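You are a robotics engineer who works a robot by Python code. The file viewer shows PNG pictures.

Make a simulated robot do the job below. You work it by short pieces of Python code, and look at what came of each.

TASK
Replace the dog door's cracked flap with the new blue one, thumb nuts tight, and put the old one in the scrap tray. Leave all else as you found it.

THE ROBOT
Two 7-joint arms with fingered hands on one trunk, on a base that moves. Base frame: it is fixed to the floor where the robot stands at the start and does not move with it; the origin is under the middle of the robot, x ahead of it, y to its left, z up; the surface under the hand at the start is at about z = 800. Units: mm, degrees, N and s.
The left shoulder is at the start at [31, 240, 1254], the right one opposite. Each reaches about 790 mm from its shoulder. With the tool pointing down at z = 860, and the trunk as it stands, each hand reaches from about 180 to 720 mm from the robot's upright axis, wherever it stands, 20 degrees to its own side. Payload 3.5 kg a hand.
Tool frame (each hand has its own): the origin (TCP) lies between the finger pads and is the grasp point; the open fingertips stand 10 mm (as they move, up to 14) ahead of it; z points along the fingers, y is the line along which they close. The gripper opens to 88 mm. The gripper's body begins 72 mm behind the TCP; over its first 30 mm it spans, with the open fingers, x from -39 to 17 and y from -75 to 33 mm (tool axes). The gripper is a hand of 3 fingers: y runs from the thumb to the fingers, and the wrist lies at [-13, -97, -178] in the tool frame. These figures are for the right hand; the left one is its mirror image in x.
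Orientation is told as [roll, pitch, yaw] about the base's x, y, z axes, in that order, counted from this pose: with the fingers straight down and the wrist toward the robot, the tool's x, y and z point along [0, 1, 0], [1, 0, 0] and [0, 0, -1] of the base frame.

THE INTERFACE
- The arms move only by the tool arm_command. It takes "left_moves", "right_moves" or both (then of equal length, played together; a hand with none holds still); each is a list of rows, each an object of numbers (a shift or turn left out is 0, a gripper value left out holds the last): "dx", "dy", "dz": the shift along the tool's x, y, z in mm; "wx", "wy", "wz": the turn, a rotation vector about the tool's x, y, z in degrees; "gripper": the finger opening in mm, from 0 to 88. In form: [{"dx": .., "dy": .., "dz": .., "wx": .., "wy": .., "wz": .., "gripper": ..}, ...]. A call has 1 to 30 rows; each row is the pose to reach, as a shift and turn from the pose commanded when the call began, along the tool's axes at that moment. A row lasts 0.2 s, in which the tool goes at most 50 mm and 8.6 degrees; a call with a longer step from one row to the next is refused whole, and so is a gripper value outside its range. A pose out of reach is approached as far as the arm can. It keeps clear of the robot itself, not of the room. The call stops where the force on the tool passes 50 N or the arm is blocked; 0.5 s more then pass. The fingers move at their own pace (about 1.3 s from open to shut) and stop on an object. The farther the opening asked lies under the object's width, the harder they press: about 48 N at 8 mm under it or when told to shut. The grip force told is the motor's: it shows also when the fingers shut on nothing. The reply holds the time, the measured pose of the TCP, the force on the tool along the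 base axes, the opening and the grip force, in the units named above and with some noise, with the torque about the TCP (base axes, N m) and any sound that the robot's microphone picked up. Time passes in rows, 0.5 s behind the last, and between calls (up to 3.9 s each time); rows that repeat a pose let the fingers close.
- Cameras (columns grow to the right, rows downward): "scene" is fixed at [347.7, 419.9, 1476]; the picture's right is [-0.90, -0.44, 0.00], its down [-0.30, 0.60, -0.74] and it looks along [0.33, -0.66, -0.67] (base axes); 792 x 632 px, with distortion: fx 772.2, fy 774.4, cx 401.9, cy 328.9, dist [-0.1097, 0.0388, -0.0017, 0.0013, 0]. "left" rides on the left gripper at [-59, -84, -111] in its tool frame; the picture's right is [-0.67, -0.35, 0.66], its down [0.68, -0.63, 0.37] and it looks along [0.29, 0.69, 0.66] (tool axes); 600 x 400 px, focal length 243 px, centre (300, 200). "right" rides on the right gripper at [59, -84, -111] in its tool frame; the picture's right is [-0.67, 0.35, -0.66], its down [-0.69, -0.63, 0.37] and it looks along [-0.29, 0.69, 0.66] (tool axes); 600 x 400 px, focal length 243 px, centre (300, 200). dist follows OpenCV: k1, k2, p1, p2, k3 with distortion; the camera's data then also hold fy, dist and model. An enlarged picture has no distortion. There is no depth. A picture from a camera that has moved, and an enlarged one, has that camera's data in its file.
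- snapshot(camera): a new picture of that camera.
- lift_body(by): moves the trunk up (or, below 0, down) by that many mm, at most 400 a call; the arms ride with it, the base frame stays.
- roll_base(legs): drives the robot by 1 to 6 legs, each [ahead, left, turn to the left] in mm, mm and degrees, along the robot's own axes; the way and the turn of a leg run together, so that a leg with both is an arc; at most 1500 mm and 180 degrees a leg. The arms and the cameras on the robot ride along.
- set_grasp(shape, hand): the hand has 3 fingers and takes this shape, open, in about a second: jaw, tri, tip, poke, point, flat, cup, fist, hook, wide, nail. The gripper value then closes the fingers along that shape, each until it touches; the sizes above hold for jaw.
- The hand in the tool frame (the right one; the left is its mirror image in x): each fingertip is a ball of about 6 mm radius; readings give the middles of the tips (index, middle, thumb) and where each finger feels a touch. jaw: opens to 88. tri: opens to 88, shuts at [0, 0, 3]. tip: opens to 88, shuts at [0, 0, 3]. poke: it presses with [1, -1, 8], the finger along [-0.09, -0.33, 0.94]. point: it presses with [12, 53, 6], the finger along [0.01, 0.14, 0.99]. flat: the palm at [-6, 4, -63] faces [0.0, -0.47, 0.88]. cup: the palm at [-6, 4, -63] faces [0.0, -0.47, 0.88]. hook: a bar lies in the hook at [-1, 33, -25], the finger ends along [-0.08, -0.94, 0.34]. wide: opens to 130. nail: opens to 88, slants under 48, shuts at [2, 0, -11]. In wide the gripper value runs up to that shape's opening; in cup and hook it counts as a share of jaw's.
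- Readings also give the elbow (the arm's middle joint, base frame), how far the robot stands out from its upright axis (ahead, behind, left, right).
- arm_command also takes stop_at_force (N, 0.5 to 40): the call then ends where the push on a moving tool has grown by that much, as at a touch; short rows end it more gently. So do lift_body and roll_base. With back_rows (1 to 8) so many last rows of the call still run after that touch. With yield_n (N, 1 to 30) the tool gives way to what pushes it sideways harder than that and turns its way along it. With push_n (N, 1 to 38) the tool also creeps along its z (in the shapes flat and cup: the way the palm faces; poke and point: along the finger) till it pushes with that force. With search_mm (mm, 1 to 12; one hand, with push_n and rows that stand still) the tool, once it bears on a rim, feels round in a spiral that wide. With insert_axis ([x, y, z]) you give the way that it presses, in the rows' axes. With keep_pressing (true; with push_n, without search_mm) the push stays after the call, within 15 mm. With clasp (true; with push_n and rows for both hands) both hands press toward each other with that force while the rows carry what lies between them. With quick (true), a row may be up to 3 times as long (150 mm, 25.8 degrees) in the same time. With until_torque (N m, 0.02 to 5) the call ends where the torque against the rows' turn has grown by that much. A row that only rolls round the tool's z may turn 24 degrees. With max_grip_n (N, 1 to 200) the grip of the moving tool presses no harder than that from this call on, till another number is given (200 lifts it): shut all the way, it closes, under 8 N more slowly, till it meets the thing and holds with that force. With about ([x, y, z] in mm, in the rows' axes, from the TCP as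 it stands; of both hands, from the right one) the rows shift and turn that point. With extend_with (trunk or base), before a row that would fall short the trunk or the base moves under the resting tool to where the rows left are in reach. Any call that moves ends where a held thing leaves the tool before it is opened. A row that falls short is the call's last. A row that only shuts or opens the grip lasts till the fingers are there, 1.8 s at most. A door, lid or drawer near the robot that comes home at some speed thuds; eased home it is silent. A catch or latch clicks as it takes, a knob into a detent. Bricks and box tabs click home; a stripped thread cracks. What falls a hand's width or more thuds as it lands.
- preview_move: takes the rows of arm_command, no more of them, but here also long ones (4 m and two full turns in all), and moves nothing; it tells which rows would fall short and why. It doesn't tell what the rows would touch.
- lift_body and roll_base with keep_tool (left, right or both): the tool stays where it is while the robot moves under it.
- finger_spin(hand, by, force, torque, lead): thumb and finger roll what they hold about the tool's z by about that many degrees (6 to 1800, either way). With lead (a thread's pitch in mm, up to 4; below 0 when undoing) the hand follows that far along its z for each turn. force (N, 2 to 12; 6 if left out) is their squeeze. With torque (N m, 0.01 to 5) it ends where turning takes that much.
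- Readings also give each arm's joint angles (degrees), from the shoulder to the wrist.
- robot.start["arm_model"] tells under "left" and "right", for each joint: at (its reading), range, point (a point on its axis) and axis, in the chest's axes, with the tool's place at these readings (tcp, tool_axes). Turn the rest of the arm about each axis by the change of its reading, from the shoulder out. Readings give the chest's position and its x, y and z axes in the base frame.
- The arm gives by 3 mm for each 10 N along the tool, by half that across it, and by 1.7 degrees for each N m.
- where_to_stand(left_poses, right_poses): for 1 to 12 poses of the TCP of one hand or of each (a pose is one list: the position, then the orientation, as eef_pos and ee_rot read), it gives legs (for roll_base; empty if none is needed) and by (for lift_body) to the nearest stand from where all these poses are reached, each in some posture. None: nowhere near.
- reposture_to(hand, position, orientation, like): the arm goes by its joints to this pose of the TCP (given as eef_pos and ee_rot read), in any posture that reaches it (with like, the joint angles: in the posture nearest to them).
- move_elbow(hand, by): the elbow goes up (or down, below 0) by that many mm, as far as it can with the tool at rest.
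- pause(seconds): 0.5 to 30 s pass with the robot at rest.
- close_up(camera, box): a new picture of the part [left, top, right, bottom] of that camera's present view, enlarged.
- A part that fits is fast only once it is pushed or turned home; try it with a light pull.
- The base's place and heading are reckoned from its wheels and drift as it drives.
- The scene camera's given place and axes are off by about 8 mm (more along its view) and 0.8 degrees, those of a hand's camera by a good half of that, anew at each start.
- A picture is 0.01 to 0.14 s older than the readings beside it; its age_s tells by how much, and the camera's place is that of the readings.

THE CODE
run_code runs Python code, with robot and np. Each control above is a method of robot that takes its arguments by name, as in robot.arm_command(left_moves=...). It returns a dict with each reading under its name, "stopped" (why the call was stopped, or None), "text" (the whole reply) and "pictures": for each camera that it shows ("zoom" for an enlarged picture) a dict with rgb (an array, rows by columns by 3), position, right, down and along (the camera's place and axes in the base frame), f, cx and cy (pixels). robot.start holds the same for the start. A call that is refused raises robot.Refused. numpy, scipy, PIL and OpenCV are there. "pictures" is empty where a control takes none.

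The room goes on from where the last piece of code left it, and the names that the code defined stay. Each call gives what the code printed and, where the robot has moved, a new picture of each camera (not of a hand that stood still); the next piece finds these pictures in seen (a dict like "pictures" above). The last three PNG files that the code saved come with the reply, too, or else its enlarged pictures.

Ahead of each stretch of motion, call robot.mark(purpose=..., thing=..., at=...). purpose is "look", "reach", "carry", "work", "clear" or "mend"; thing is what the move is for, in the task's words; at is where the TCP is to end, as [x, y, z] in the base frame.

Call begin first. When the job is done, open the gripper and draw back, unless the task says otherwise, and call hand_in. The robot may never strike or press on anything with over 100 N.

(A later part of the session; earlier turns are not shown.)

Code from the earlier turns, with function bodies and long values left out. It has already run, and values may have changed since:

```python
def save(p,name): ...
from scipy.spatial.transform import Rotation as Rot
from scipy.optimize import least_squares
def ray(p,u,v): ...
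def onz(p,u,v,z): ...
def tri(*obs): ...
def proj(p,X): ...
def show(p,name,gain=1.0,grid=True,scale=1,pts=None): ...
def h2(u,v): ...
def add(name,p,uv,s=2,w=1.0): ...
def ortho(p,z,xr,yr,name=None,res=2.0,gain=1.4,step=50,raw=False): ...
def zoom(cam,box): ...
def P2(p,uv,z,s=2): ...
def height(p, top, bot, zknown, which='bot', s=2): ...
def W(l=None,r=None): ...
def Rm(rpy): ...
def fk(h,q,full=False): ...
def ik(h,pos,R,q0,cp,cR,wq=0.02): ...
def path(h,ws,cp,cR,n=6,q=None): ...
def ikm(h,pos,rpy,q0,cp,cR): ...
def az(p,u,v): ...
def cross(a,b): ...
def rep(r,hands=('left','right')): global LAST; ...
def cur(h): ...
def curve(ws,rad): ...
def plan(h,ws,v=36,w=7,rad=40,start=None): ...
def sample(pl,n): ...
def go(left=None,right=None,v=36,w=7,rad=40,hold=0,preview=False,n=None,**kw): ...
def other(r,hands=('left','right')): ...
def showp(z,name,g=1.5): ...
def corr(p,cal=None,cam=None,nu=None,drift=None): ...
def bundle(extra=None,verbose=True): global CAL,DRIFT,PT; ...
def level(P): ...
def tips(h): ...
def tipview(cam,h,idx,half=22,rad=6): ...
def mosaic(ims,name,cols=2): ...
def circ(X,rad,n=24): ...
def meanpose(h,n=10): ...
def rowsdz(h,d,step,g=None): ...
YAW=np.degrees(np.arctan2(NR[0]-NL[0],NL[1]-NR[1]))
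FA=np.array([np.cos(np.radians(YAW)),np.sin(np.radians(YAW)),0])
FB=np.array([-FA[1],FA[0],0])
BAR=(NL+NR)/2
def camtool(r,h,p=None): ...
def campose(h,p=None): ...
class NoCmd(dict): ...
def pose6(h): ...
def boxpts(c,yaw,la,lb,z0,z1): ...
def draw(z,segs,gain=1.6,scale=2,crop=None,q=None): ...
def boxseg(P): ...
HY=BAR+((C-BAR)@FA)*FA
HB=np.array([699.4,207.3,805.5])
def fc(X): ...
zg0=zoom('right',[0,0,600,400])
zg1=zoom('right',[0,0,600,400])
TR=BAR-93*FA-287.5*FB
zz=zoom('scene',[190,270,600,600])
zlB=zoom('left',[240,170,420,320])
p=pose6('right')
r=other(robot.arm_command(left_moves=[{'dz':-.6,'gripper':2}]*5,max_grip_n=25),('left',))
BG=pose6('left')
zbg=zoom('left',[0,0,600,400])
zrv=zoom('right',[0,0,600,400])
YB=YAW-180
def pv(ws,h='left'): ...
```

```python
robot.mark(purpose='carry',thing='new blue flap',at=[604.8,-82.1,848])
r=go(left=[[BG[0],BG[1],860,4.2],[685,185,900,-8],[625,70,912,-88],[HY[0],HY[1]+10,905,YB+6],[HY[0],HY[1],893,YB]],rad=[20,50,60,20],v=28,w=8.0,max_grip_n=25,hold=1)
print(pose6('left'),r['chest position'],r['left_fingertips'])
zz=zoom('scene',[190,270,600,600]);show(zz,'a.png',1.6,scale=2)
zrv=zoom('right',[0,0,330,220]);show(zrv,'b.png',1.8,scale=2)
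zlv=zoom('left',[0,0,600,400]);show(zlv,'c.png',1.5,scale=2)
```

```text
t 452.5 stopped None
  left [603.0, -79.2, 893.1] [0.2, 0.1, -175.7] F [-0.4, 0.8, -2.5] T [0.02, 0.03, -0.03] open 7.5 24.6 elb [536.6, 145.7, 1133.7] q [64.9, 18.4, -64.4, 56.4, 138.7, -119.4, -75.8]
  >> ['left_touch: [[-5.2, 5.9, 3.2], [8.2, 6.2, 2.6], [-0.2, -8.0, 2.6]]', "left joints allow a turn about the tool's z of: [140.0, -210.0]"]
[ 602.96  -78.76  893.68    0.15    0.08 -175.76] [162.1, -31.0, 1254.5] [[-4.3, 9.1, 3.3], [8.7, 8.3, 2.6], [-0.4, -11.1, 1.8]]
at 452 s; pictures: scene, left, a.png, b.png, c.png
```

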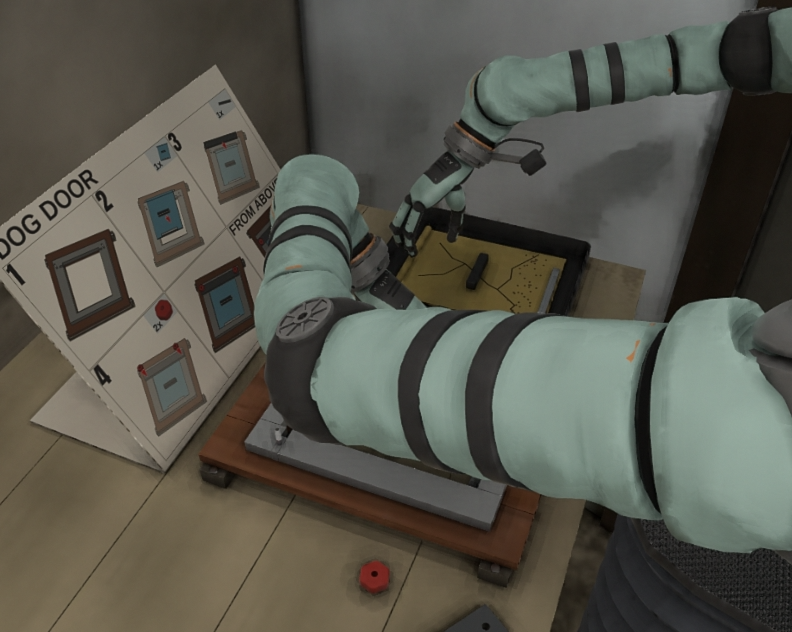

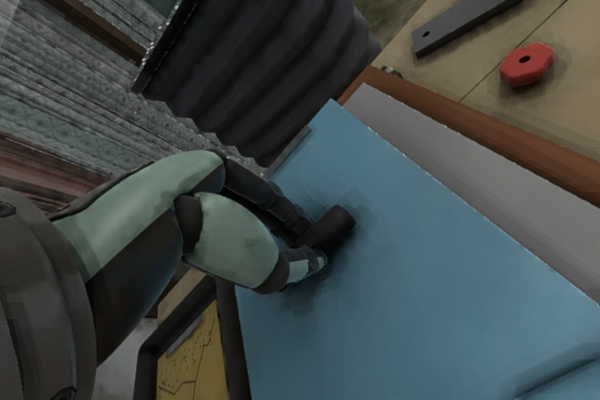

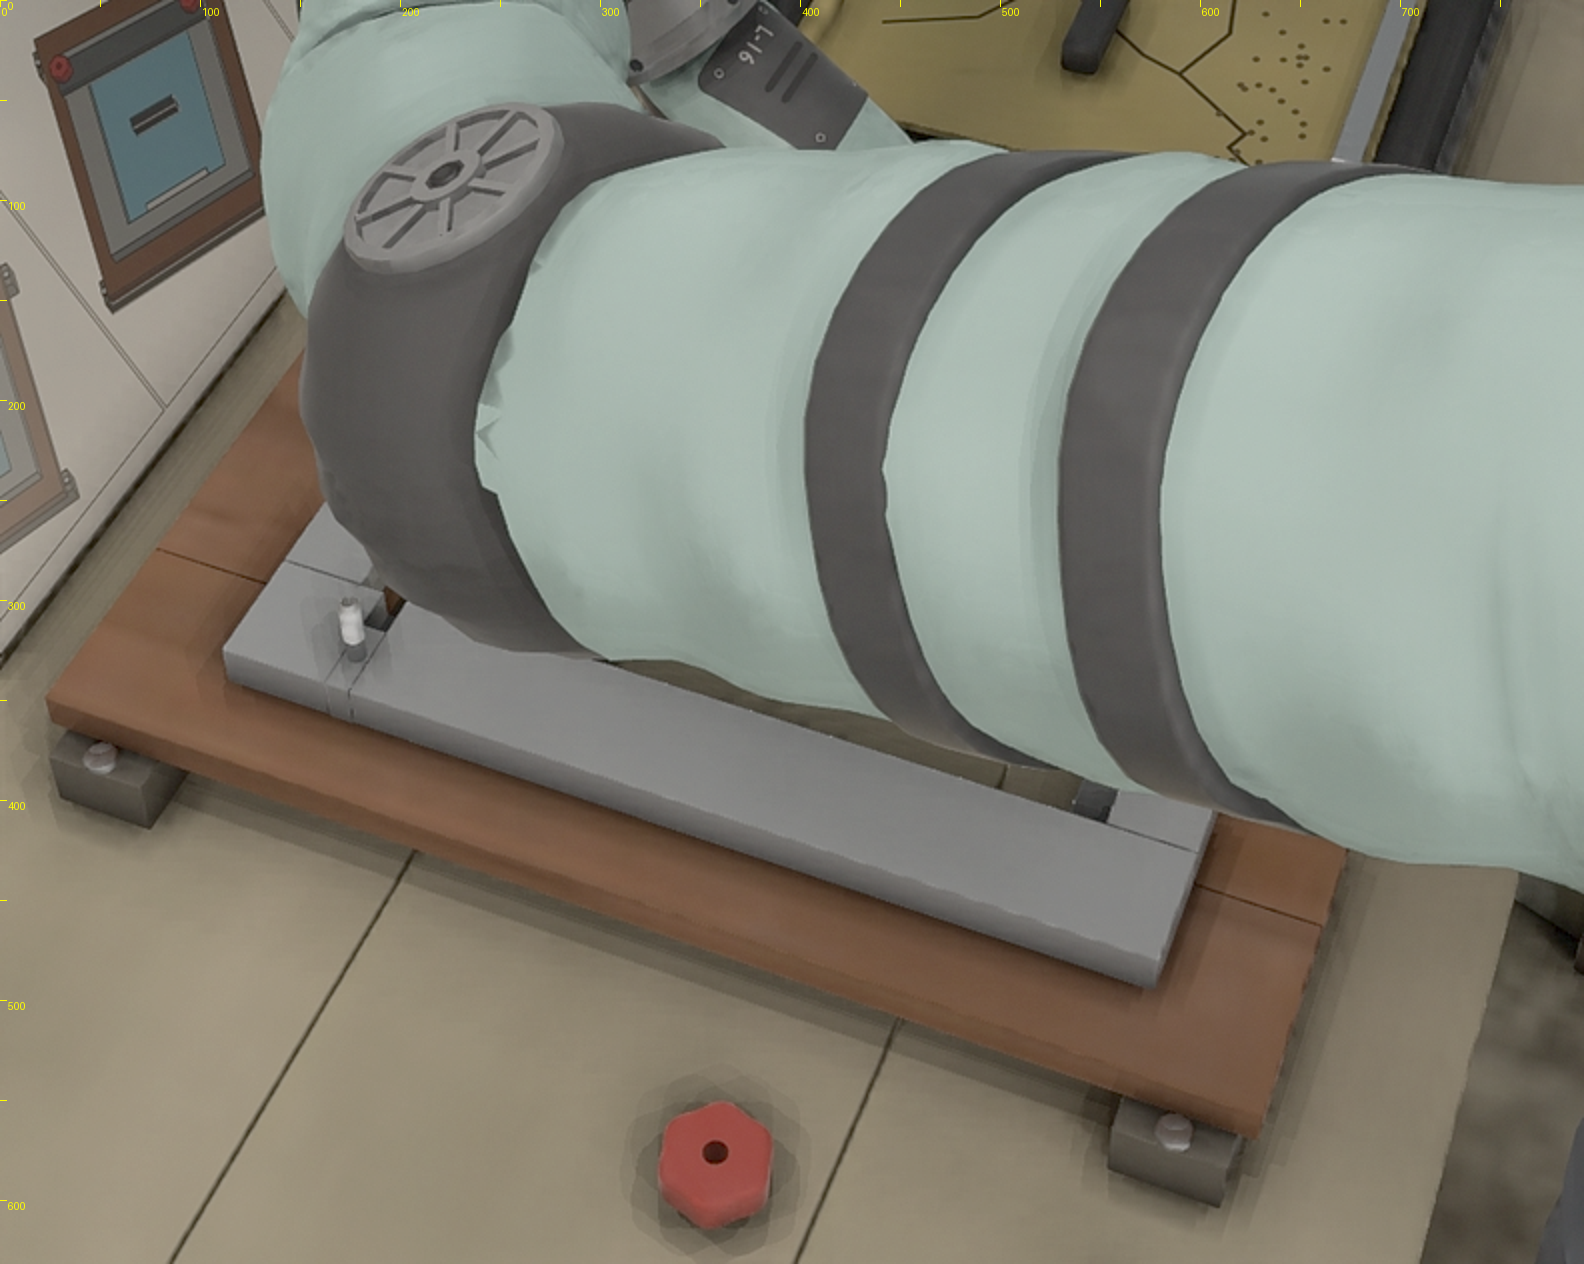

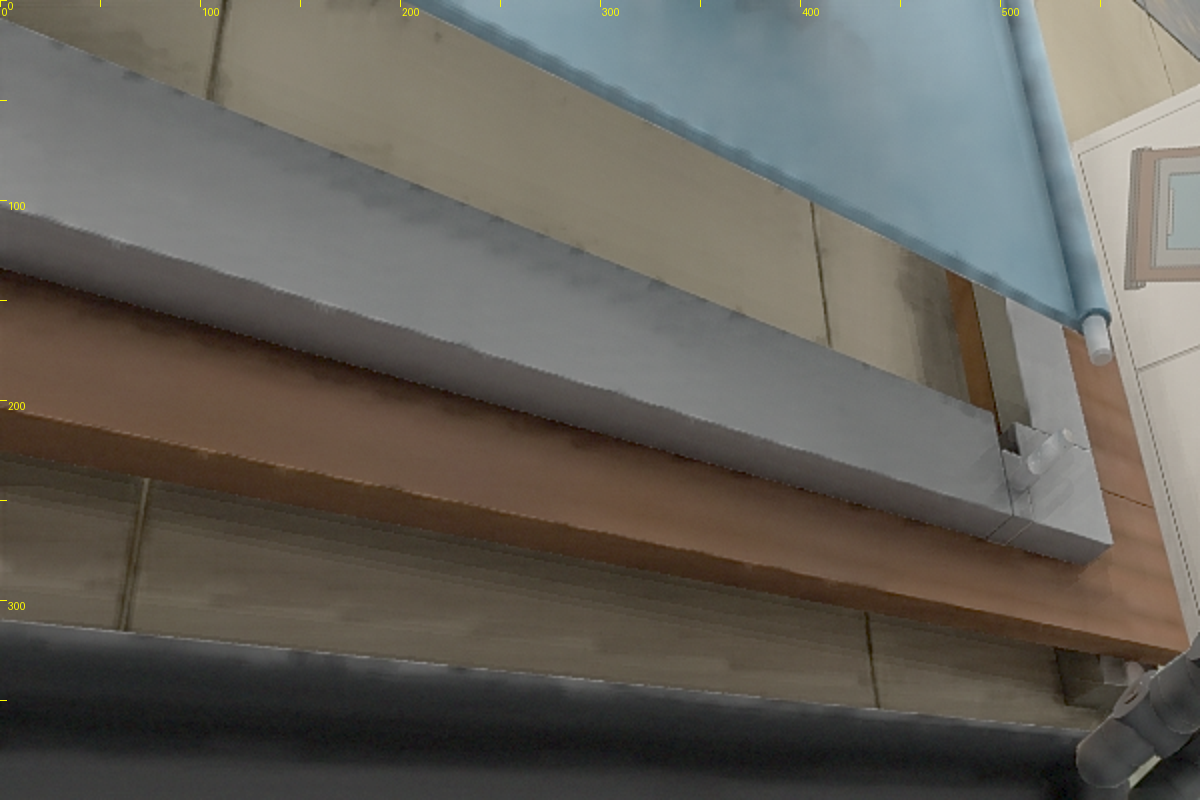

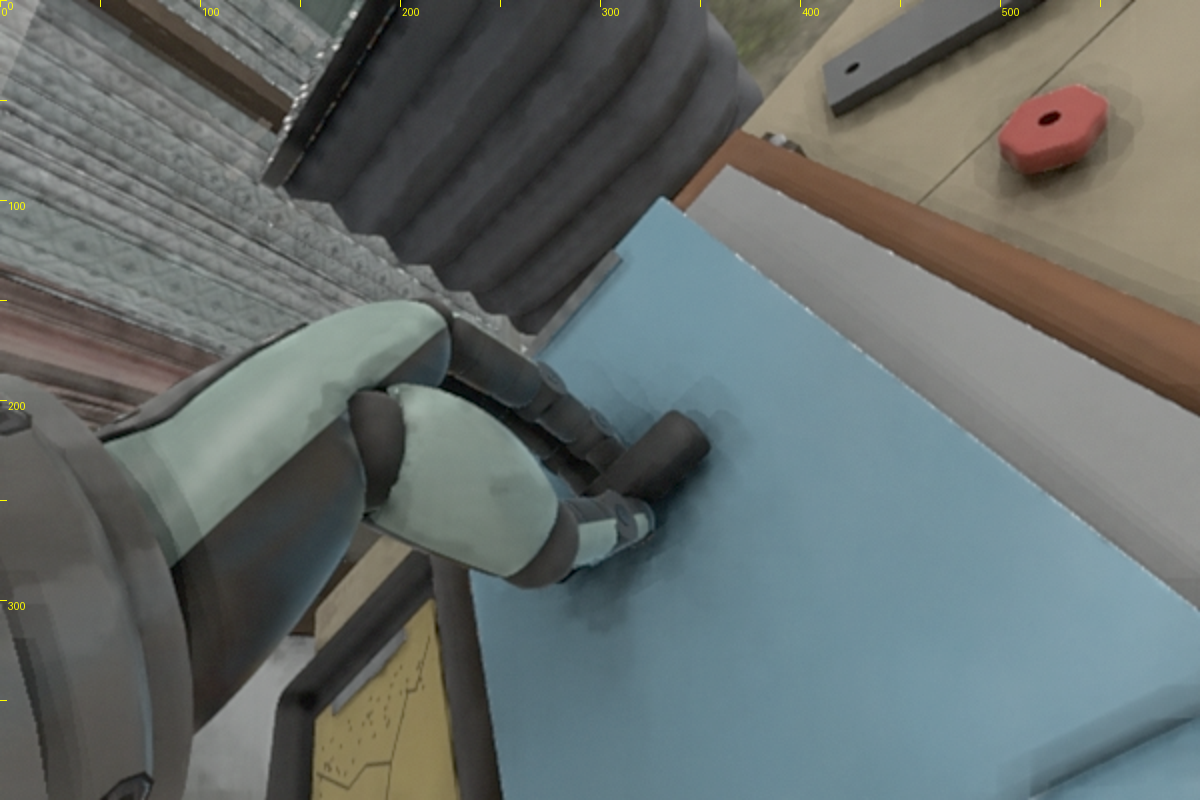

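```python
for n in ('fNL','fNR','fFL','fFR','sLi','sRi','sLo','sRo','boardNL','boardFL','boardFR','boardNR'): print(n,fc(PT[n]))
def FW(a,b,z): return np.array([BAR[0],BAR[1],0])+a*FA+b*FB+[0,0,z]
from scipy.ndimage import map_coordinates,gaussian_filter
def chan(z,kind):
    key='_'+kind
    if key not in z:
        a=gaussian_filter(z['rgb'].astype(float),(.8,.8,0))
        z[key]={'blue':(a[...,2]-a[...,0])/30,'red':(a[...,0]-a[...,2])/25,'lum':a.mean(2)/25}[kind]
    return z[key]
def edgepts(z,q,A,B,kind,win,n=25,sign=0,thr=.06):
    H,Wd=z['rgb'].shape[:2];im=chan(z,kind);out=[]
    ts=np.linspace(0,1,400);X=np.array(A)+ts[:,None]*(np.array(B)-A);uv=proj(q,X)
    ok=((X-q['position'])@q['along']>10)&(uv[:,0]>win+2)&(uv[:,0]<Wd-win-2)&(uv[:,1]>win+2)&(uv[:,1]<H-win-2)
    idx=np.where(ok)[0]
    if len(idx)<5: return out
    d=uv[idx[-1]]-uv[idx[0]];d/=np.linalg.norm(d);nr=np.array([-d[1],d[0]]);s=np.arange(-win,win+.01,.25)
    for i in idx[np.linspace(0,len(idx)-1,n).astype(int)]:
        pr=np.mean([map_coordinates(im,((uv[i]+k*d)[None]+s[:,None]*nr).T[::-1],order=1) for k in (-2,-1,0,1,2)],0)
        g=np.gradient(pr)*4;g=np.abs(g) if sign==0 else g*sign
        j=g.argmax()
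        if g[j]>thr and 2<j<len(s)-3:
            ww=np.clip(g-.6*g[j],0,None)*(np.abs(s-s[j])<3);out.append(uv[i]+(ww@s/ww.sum())*nr)
    return out
def linedist(q,A,B,uvs):
    o=q['position'];n=np.cross(np.array(A)-o,np.array(B)-o);n/=np.linalg.norm(n)
    uvs=np.array(uvs);D=np.array(q['along'])+np.outer((uvs[:,0]-q['cx'])/q['f'],q['right'])+np.outer((uvs[:,1]-q['cy'])/q['f'],q['down'])
    D/=np.linalg.norm(D,axis=1)[:,None]
    e=(np.array(B)-A);e/=np.linalg.norm(e);perp=np.linalg.norm(np.cross(np.array(A)-o,e))
    return (D@n)*perp/np.linalg.norm(np.cross(D,e),axis=1)   # mm at the line
zL1=zoom('left',[290,40,440,140]);zL2=zoom('left',[420,120,600,400]);zL3=zoom('left',[180,270,330,400]);zR1=zoom('right',[220,60,340,170]);zR2=zoom('right',[0,0,240,160])
def flapT(p6,rel):   # flap coords (u to free end, v, w up from plate top at handle) -> world
    R=Rm(p6[3:]);M=np.array([[0,-1,0],[1,0,0],[0,0,-1.]]).T@np.eye(3)
    M=np.array([[0,1,0],[1,0,0],[0,0,-1.]]).T  # u=tool y, v=tool x, w=-tool z
    Rf=R@M@Rot.from_rotvec(np.radians(rel[3:])).as_matrix();o=p6[:3]+R@M@np.array(rel[:3])
    return lambda X:o+np.array(X,float)@Rf.T
REL=np.array([-.8,1.2,-9.3,0,.9,0]);P6=pose6('left');F=flapT(P6,REL)
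FL=[((-92,79.2,0),(108,79.2,0)),((-92,-79.2,0),(108,-79.2,0)),((108,-79.2,0),(108,79.2,0)),((-97.3,-92.3,-1.5),(-97.3,92.3,-1.5)),((-92,79.2,-3),(108,79.2,-3))]
FR=[((-232.7,115.3,847.2),(35,115.3,847.2)),((-232.7,-115.3,847.2),(35,-115.3,847.2)),((-232.7,115.3,847.2),(-232.7,-115.3,847.2)),((35,115.3,847.2),(35,-115.3,847.2)),((-208.6,80.6,847.2),(-3.8,80.6,847.2)),((-208.6,-80.6,847.2),(-3.8,-80.6,847.2)),((10.8,80.6,847.2),(10.8,-80.6,847.2)),((-3.8,-80.6,847.2),(-3.8,-115.3,847.2)),((3.7,-80.6,847.2),(3.7,-115.3,847.2))]
sg=[(F(a),F(b)) for a,b in FL]+[(FW(*a),FW(*b)) for a,b in FR]
def clipsegs(z,sg,q=None):
    q=q or corr(z);out=[]
    for A,B in sg:
        X=np.linspace(A,B,60);ok=np.where((X-q['position'])@q['along']>25)[0]
        if len(ok)>1: out.append((X[ok[0]],X[ok[-1]]))
    return out
draw(zL1,clipsegs(zL1,sg)).save('a.png');draw(zR1,clipsegs(zR1,sg),gain=1.8).save('b.png');mosaic([draw(z,clipsegs(z,sg),scale=1) for z in (zL2,zL3,zR2)],'c.png')
```

```text
fNL [-233.57  114.97  847.2 ]
fNR [-232.89 -115.78  847.14]
fFL [ 35.09 115.77 847.1 ]
fFR [  35.42 -114.91  847.31]
sLi [-209.08   79.89  847.34]
sRi [-208.2   -80.6   847.36]
sLo [-233.3    80.35  847.57]
sRo [-232.84  -81.32  847.35]
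boardNL [-267.94  138.78  832.47]
boardFL [ 79.79 139.2  832.16]
boardFR [  80.03 -138.96  832.93]
boardNR [-267.66 -139.8   832.17]
at 452 s; pictures: a.png, b.png, c.png
```

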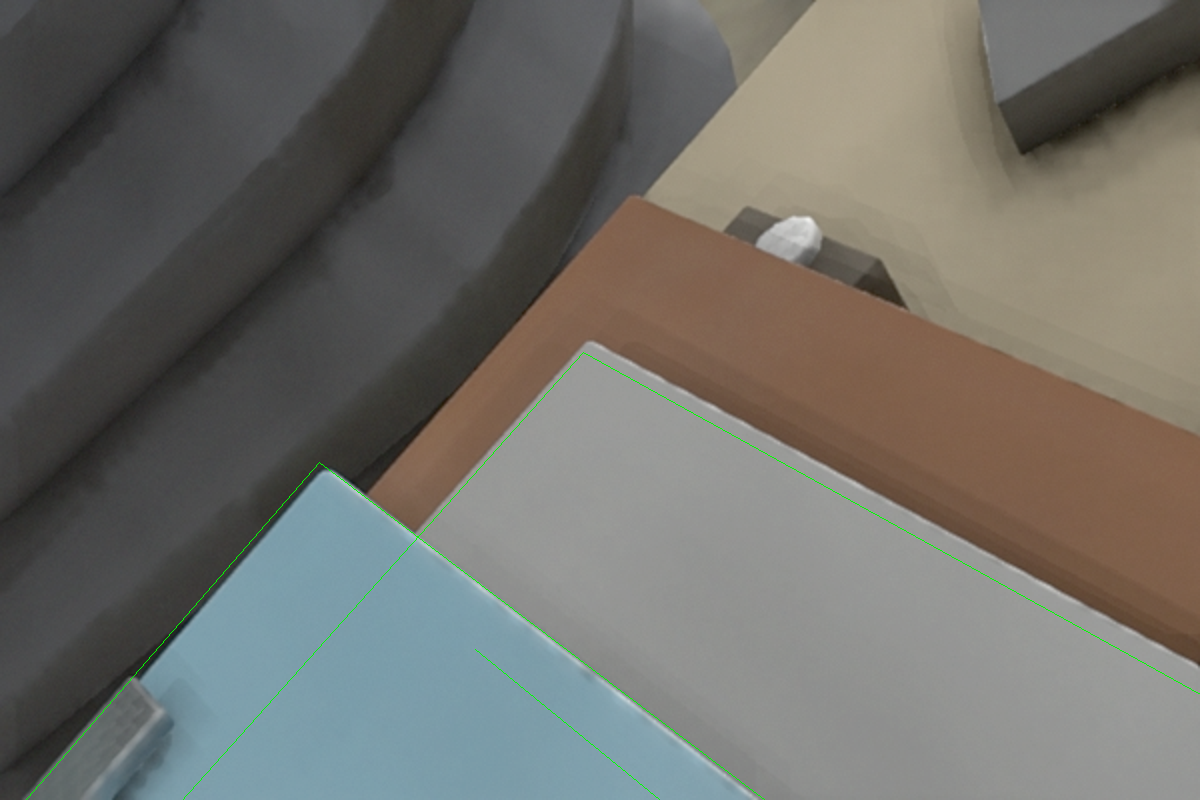

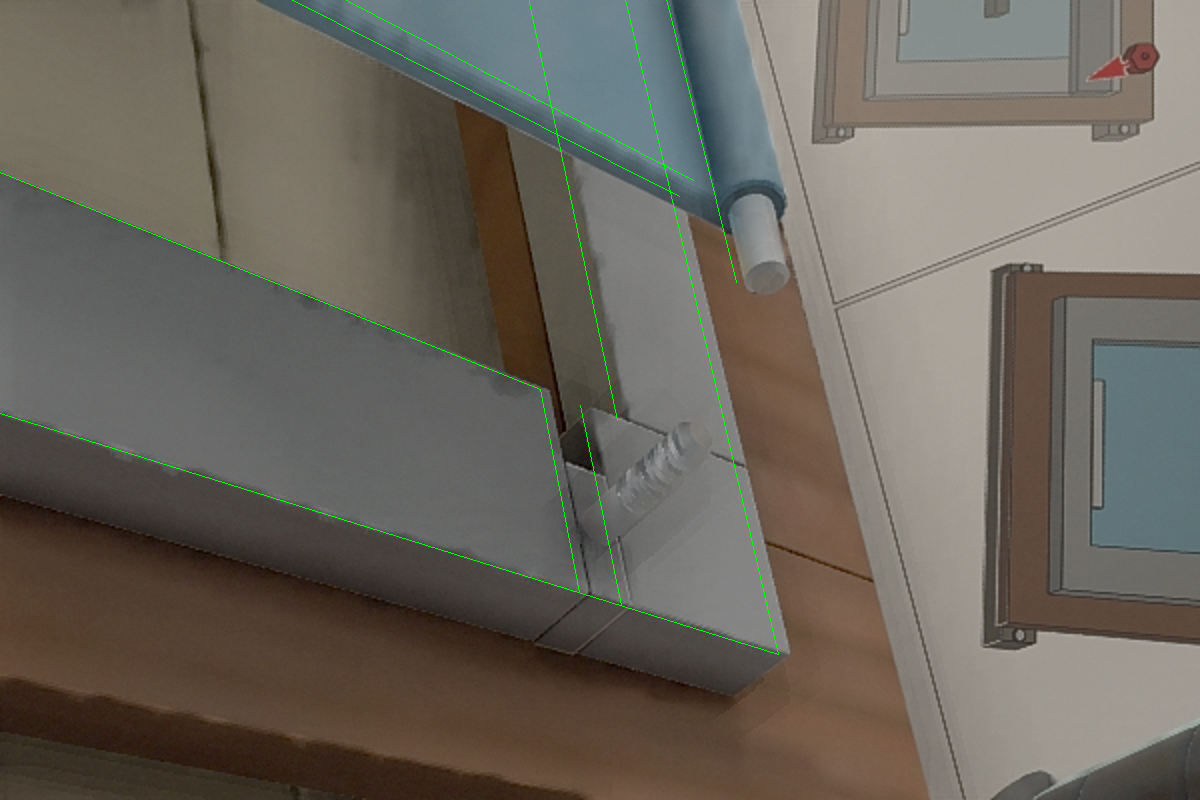

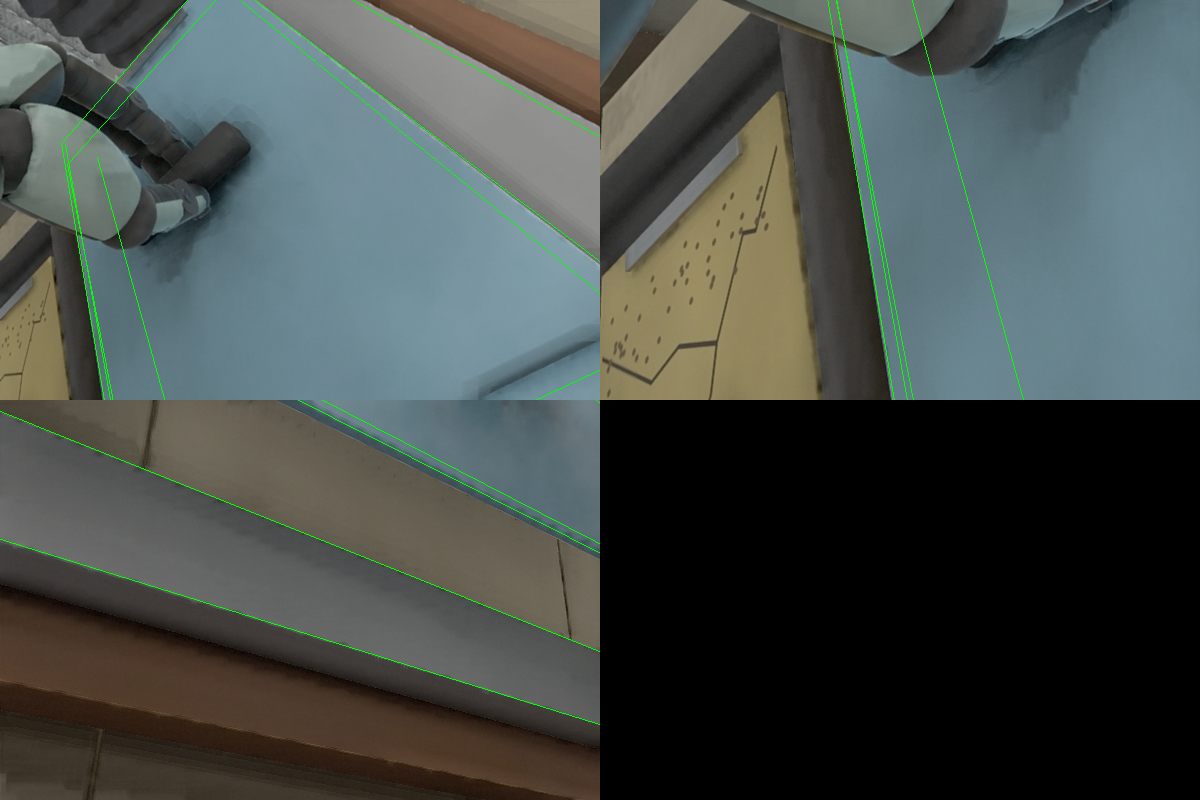

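```python
def pert(q,d):
    M=np.array([q['right'],q['down'],q['along']]).T;o=dict(q);o['position']=q['position']+d[:3]
    o['right'],o['down'],o['along']=(Rot.from_rotvec(np.radians(d[3:])).as_matrix()@M).T;return o
def ptres(q,X,uv):
    return (proj(q,X)-np.array(uv))*((np.array(X)-q['position'])@q['along'])/q['f']
def fitflap(P6,REL,lines,points,verbose=True,sp=(2,2,1.2,1,1,1)):
    # lines: (z,owner,A,B,uvs) ; points: (z,owner,X,uv,sig)
    Q={id(z):corr(z) for z in [l[0] for l in lines]+[p[0] for p in points]}
    def f(x,rp=False):
        D={'left':x[:6],'right':x[6:12],'scene':np.zeros(6)};F=flapT(P6,x[12:18]);t=x[18];ru=x[19];r=[]
        def Wp(ow,X):
            if ow=='fr': return FW(*X)
            if ow=='flb': return F((X[0],X[1],-t))
            if ow=='rod': return F((ru+X[0],X[1],-t/2+X[2]))
            return F(X)
        for z,ow,A,B,uvs in lines:
            e=linedist(pert(Q[id(z)],D[z['cam']]),Wp(ow,A),Wp(ow,B),uvs);r.append(e/.3*np.sqrt(2/len(uvs)))
            if rp: print('  line',z['cam'],ow,A,B,len(uvs),'mean %.2f sd %.2f'%(e.mean(),e.std()))
        for z,ow,X,uv,s in points:
            e=ptres(pert(Q[id(z)],D[z['cam']]),Wp(ow,X),uv);r.append(e/s)
            if rp: print('  pt',z['cam'],ow,X,e)
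        r+=[x[:6]/[1.5,1.5,1.2,.2,.2,.2],x[6:12]/[1.5,1.5,1.2,.2,.2,.2],(x[12:18]-REL)/sp,[(t-3.7)/.5,(ru+97.3)/.5]]
        return np.concatenate(r)
    s=least_squares(f,np.r_[np.zeros(12),REL,3.7,-97.3],loss='soft_l1',f_scale=2);x=s.x
    f(x,verbose);F=flapT(P6,x[12:18])
    print('cams',x[:6],x[6:12],'rel',x[12:18],'t,ru',x[18:])
    for n,X in (('pinL',(x[19],-87,-x[18]/2)),('pinR',(x[19],87,-x[18]/2)),('endL',(108,-79.2,-x[18])),('endR',(108,79.2,-x[18])),('handle',(0,0,0))): print('  ',n,fc(F(X)))
    return x,F
def L_(z,ow,A,B,kind,win,F=None,**k):
    q=corr(z);W=(lambda X:FW(*X)) if ow=='fr' else (lambda X:F((X[0],X[1],-3.7))) if ow=='flb' else F
    return (z,ow,A,B,edgepts(z,q,W(A),W(B),kind,win,**k))
lines=[L_(zL1,'fr',(-228,115.3,847.2),(-60,115.3,847.2),'red',20),L_(zL2,'fr',(-150,115.3,847.2),(35,115.3,847.2),'red',10),
 L_(zL1,'fr',(-233,112,847.2),(-233,85,847.2),'red',12),
 L_(zL1,'fl',(-92,-79.2,0),(85,-79.2,0),'blue',10,F),L_(zL2,'fl',(-92,-79.2,0),(60,-79.2,0),'blue',8,F),L_(zL3,'fl',(-92,79.2,0),(20,79.2,0),'blue',10,F),L_(zL1,'fl',(108,-76,0),(108,-55,0),'blue',12,F),
 L_(zR2,'fr',(-208,-80.6,847.2),(-10,-80.6,847.2),'red',8),L_(zR1,'fr',(-208,-80.6,847.2),(-15,-80.6,847.2),'red',8),L_(zR1,'fr',(35,-112,847.2),(35,-30,847.2),'red',12),
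 L_(zR2,'flb',(-90,79.2,0),(108,79.2,0),'blue',14,F),L_(zR1,'flb',(-85,79.2,0),(108,79.2,0),'blue',20,F)]
lines=[l for l in lines if len(l[4])>3]
points=[(zL1,'fr',(-233,115.3,847.2),h2(590,340),.5),(zL1,'fr',(-267.8,139.2,832.4),h2(634,194),.7),
 (zR1,'fr',(35.2,-115.3,847.2),h2(790,653),.4),(zR1,'fr',(-3.8,-80.7,847.2),h2(550,391),.4),(zR1,'fr',(3.7,-80.7,847.2),h2(593,407),.4),(zR1,'fr',(-3.8,-115.3,847.2),h2(589,594),.4),(zR1,'fr',(3.7,-115.3,847.2),h2(631,607),.4),(zR1,'fr',(0,-103.8,869.8),h2(694,434),.4),
 (zR1,'rod',(0,92,0),h2(768,276),.4),(zR1,'rod',(0,79.2,0),h2(756,205),.5)]
x,F=fitflap(P6,REL,lines,points)
```

```text
line left fr (-228, 115.3, 847.2) (-60, 115.3, 847.2) 25 mean 0.12 sd 0.04
  line left fr (-150, 115.3, 847.2) (35, 115.3, 847.2) 25 mean -0.24 sd 0.04
  line left fr (-233, 112, 847.2) (-233, 85, 847.2) 24 mean 0.04 sd 0.22
  line left fl (-92, -79.2, 0) (85, -79.2, 0) 25 mean 0.05 sd 0.06
  line left fl (-92, -79.2, 0) (60, -79.2, 0) 25 mean -0.14 sd 0.15
  line left fl (-92, 79.2, 0) (20, 79.2, 0) 25 mean 0.09 sd 0.04
  line left fl (108, -76, 0) (108, -55, 0) 25 mean 0.07 sd 0.03
  line right fr (-208, -80.6, 847.2) (-10, -80.6, 847.2) 25 mean 0.02 sd 0.07
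  line right fr (-208, -80.6, 847.2) (-15, -80.6, 847.2) 25 mean 0.12 sd 0.03
  line right fr (35, -112, 847.2) (35, -30, 847.2) 25 mean 0.21 sd 0.26
  line right flb (-90, 79.2, 0) (108, 79.2, 0) 25 mean 0.07 sd 0.16
  line right flb (-85, 79.2, 0) (108, 79.2, 0) 25 mean -0.48 sd 0.08
  pt left fr (-233, 115.3, 847.2) [-0.15 -0.45]
  pt left fr (-267.8, 139.2, 832.4) [ 0.13 -0.06]
  pt right fr (35.2, -115.3, 847.2) [0.09 0.23]
  pt right fr (-3.8, -80.7, 847.2) [ 0.05 -0.16]
  pt right fr (3.7, -80.7, 847.2) [-0.27 -0.13]
  pt right fr (-3.8, -115.3, 847.2) [ 0.19 -0.11]
  pt right fr (3.7, -115.3, 847.2) [ 0.17 -0.14]
  pt right fr (0, -103.8, 869.8) [0.7 0.6]
  pt right rod (0, 92, 0) [-0.37  2.25]
  pt right rod (0, 79.2, 0) [-1.29  1.46]
cams [ 1.53 -1.61  0.67 -0.3  -0.04 -0.12] [ 0.03  0.36 -0.21 -0.01  0.36  0.01] rel [-1.97  3.83 -8.02 -0.14  1.82 -0.27] t,ru [  4.78 -97.57]
   pinL [  0.8   86.18 886.5 ]
   pinR [ -0.06 -87.82 886.52]
   endL [-204.62   79.39  877.31]
   endR [-205.4   -79.    877.32]
   handle [-97.23  -0.34 885.67]
at 452 s; pictures: none, as the robot has not moved
```

```python
def fitflap(P6,REL,lines,points,verbose=True,sp=(2,2,1.2,1,1,1),geo=(4,-97.4,.7),gs=(.5,.5,1.2)):
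    Q={id(z):corr(z) for z in [l[0] for l in lines]+[p[0] for p in points]}
    def f(x,rp=False):
        D={'left':x[:6],'right':x[6:12],'scene':np.zeros(6)};F=flapT(P6,x[12:18]);t,ru,rw=x[18:21];r=[]
        def Wp(ow,X):
            if ow=='fr': return FW(*X)
            if ow=='flb': return F((X[0],X[1],-t))
            if ow=='rod': return F((ru+X[0],X[1],rw+X[2]))
            return F(X)
        for z,ow,A,B,uvs in lines:
            e=linedist(pert(Q[id(z)],D[z['cam']]),Wp(ow,A),Wp(ow,B),uvs);r.append(e/.3*np.sqrt(2/len(uvs)))
            if rp: print('  line',z['cam'],ow,A,B,len(uvs),'mean %.2f sd %.2f'%(e.mean(),e.std()))
        for z,ow,X,uv,s in points:
            e=ptres(pert(Q[id(z)],D[z['cam']]),Wp(ow,X),uv);r.append(e/s)
            if rp: print('  pt',z['cam'],ow,X,e)
        r+=[x[:6]/[1.5,1.5,1.2,.2,.2,.2],x[6:12]/[1.5,1.5,1.2,.2,.2,.2],(x[12:18]-REL)/sp,(x[18:21]-geo)/gs]
        return np.concatenate(r)
    s=least_squares(f,np.r_[np.zeros(12),REL,geo],loss='soft_l1',f_scale=2);x=s.x
    f(x,verbose);F=flapT(P6,x[12:18])
    print('cams',x[:6],x[6:12],'rel',x[12:18],'t,ru,rw',x[18:],'cost',s.cost)
    for n,X in (('pinL',(x[19],-87,x[20])),('pinR',(x[19],87,x[20])),('endL',(108,-79.2,-x[18])),('endR',(108,79.2,-x[18])),('handle',(0,0,0))): print('  ',n,fc(F(X)))
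    return x,F
REL=np.array([-.8,1.2,-9.3,0,0.3,0])
x,F=fitflap(P6,REL,lines,points)
```

```text
line left fr (-228, 115.3, 847.2) (-60, 115.3, 847.2) 25 mean 0.09 sd 0.02
  line left fr (-150, 115.3, 847.2) (35, 115.3, 847.2) 25 mean -0.21 sd 0.04
  line left fr (-233, 112, 847.2) (-233, 85, 847.2) 24 mean 0.06 sd 0.22
  line left fl (-92, -79.2, 0) (85, -79.2, 0) 25 mean -0.03 sd 0.03
  line left fl (-92, -79.2, 0) (60, -79.2, 0) 25 mean -0.04 sd 0.07
  line left fl (-92, 79.2, 0) (20, 79.2, 0) 25 mean 0.04 sd 0.10
  line left fl (108, -76, 0) (108, -55, 0) 25 mean 0.01 sd 0.02
  line right fr (-208, -80.6, 847.2) (-10, -80.6, 847.2) 25 mean 0.05 sd 0.05
  line right fr (-208, -80.6, 847.2) (-15, -80.6, 847.2) 25 mean 0.12 sd 0.03
  line right fr (35, -112, 847.2) (35, -30, 847.2) 25 mean 0.24 sd 0.26
  line right flb (-90, 79.2, 0) (108, 79.2, 0) 25 mean 0.01 sd 0.02
  line right flb (-85, 79.2, 0) (108, 79.2, 0) 25 mean -0.00 sd 0.06
  pt left fr (-233, 115.3, 847.2) [-0.17 -0.37]
  pt left fr (-267.8, 139.2, 832.4) [0.14 0.03]
  pt right fr (35.2, -115.3, 847.2) [0.05 0.24]
  pt right fr (-3.8, -80.7, 847.2) [ 0.05 -0.14]
  pt right fr (3.7, -80.7, 847.2) [-0.28 -0.11]
  pt right fr (-3.8, -115.3, 847.2) [ 0.17 -0.11]
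  pt right fr (3.7, -115.3, 847.2) [ 0.14 -0.14]
  pt right fr (0, -103.8, 869.8) [0.68 0.63]
  pt right rod (0, 92, 0) [0.29 0.38]
  pt right rod (0, 79.2, 0) [-0.66 -0.46]
cams [ 0.76 -1.78 -0.12 -0.2   0.   -0.15] [-0.04  0.25 -0.07 -0.03  0.35  0.03] rel [-1.18  3.64 -9.22  0.06  1.33 -0.37] t,ru,rw [  3.97 -97.46   1.6 ] cost 12.632390208436455
   pinL [ -0.05  86.22 888.15]
   pinR [ -1.21 -87.78 888.78]
   endL [-205.37   79.74  877.56]
   endR [-206.42  -78.66  878.14]
   handle [-98.02  -0.15 884.47]
at 452 s; pictures: none, as the robot has not moved
```

```python
def flappose(F):
    o=F((0,0,0));return o,np.array([F(e)-o for e in np.eye(3)]).T
def relmove(P6,o,R,ot,Rt):
    # tool move that takes a held thing from (o,R) to (ot,Rt)
    Rr=Rt@R.T;Rtool=Rm(P6[3:]);p=ot+Rr@(P6[:3]-o)
    return Rtool.T@(p-P6[:3]),np.degrees(Rot.from_matrix(Rtool.T@Rr@Rtool).as_rotvec())
def mkrows(d,w,n,lead=1.0,hold=0):
    rows=[]
    for k in range(1,n+1):
        s=k/n;s=s*s*(3-2*s)*.6+s*.4;t=min(1,s*lead)
        rows.append(dict(dx=d[0]*t,dy=d[1]*t,dz=d[2]*s,wx=w[0]*t,wy=w[1]*t,wz=w[2]*t))
    rows=[{k:round(float(v),3) for k,v in r_.items()} for r_ in rows]
    return rows+[dict(rows[-1]) for _ in range(hold)]
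RT=np.array([-FA,-FB,[0,0,1]]).T
o,Rf=flappose(F);d,w=relmove(P6,o,Rf,FW(-97.5,0,853.8),RT);print(d,w)
r=other(robot.arm_command(left_moves=mkrows(d,w,7,1.5,1),stop_at_force=4,max_grip_n=25),('left',))
REL=x[12:18].copy();GEO=x[18:21].copy();P6=pose6('left');F=flapT(P6,REL)
zL1=zoom('left',[290,40,440,140]);zL2=zoom('left',[420,120,600,400]);zL3=zoom('left',[180,270,330,400]);zR1=zoom('right',[220,60,340,170]);zR2=zoom('right',[0,0,240,160]);zR3=zoom('right',[220,0,310,60]);zS=zoom('scene',[225,385,345,480])
FL[3]=((-97.4,-92,1.6),(-97.4,92,1.6));FL[4]=((-92,79.2,-4),(108,79.2,-4))
sg=[(F(a),F(b)) for a,b in FL]+[(FW(*a),FW(*b)) for a,b in FR]
draw(zS,sg).save('a.png');draw(zR1,clipsegs(zR1,sg),gain=1.8).save('b.png');mosaic([draw(z,clipsegs(z,sg),scale=1) for z in (zL1,zL2,zL3,zR3)],'c.png')
```

```text
[-0.19 -0.68 30.63] [-1.41 -0.21 -0.38]
t 454.3 stopped None
  left [603.0, -81.0, 862.5] [-0.2, -1.5, -175.5] F [0.2, 0.2, -2.7] T [0.02, 0.01, 0.02] open 7.5 24.8 elb [524.4, 124.7, 1122.5] q [63.5, 13.5, -63.9, 46.4, 136.2, -119.1, -81.9]
  >> ['left_touch: [[-4.9, 5.3, 3.8], [8.1, 5.8, 3.6], [0.1, -7.8, 1.6]]', "left joints allow a turn about the tool's z of: [140.0, -210.0]"]
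at 454 s; pictures: scene, left, a.png, b.png, c.png
```

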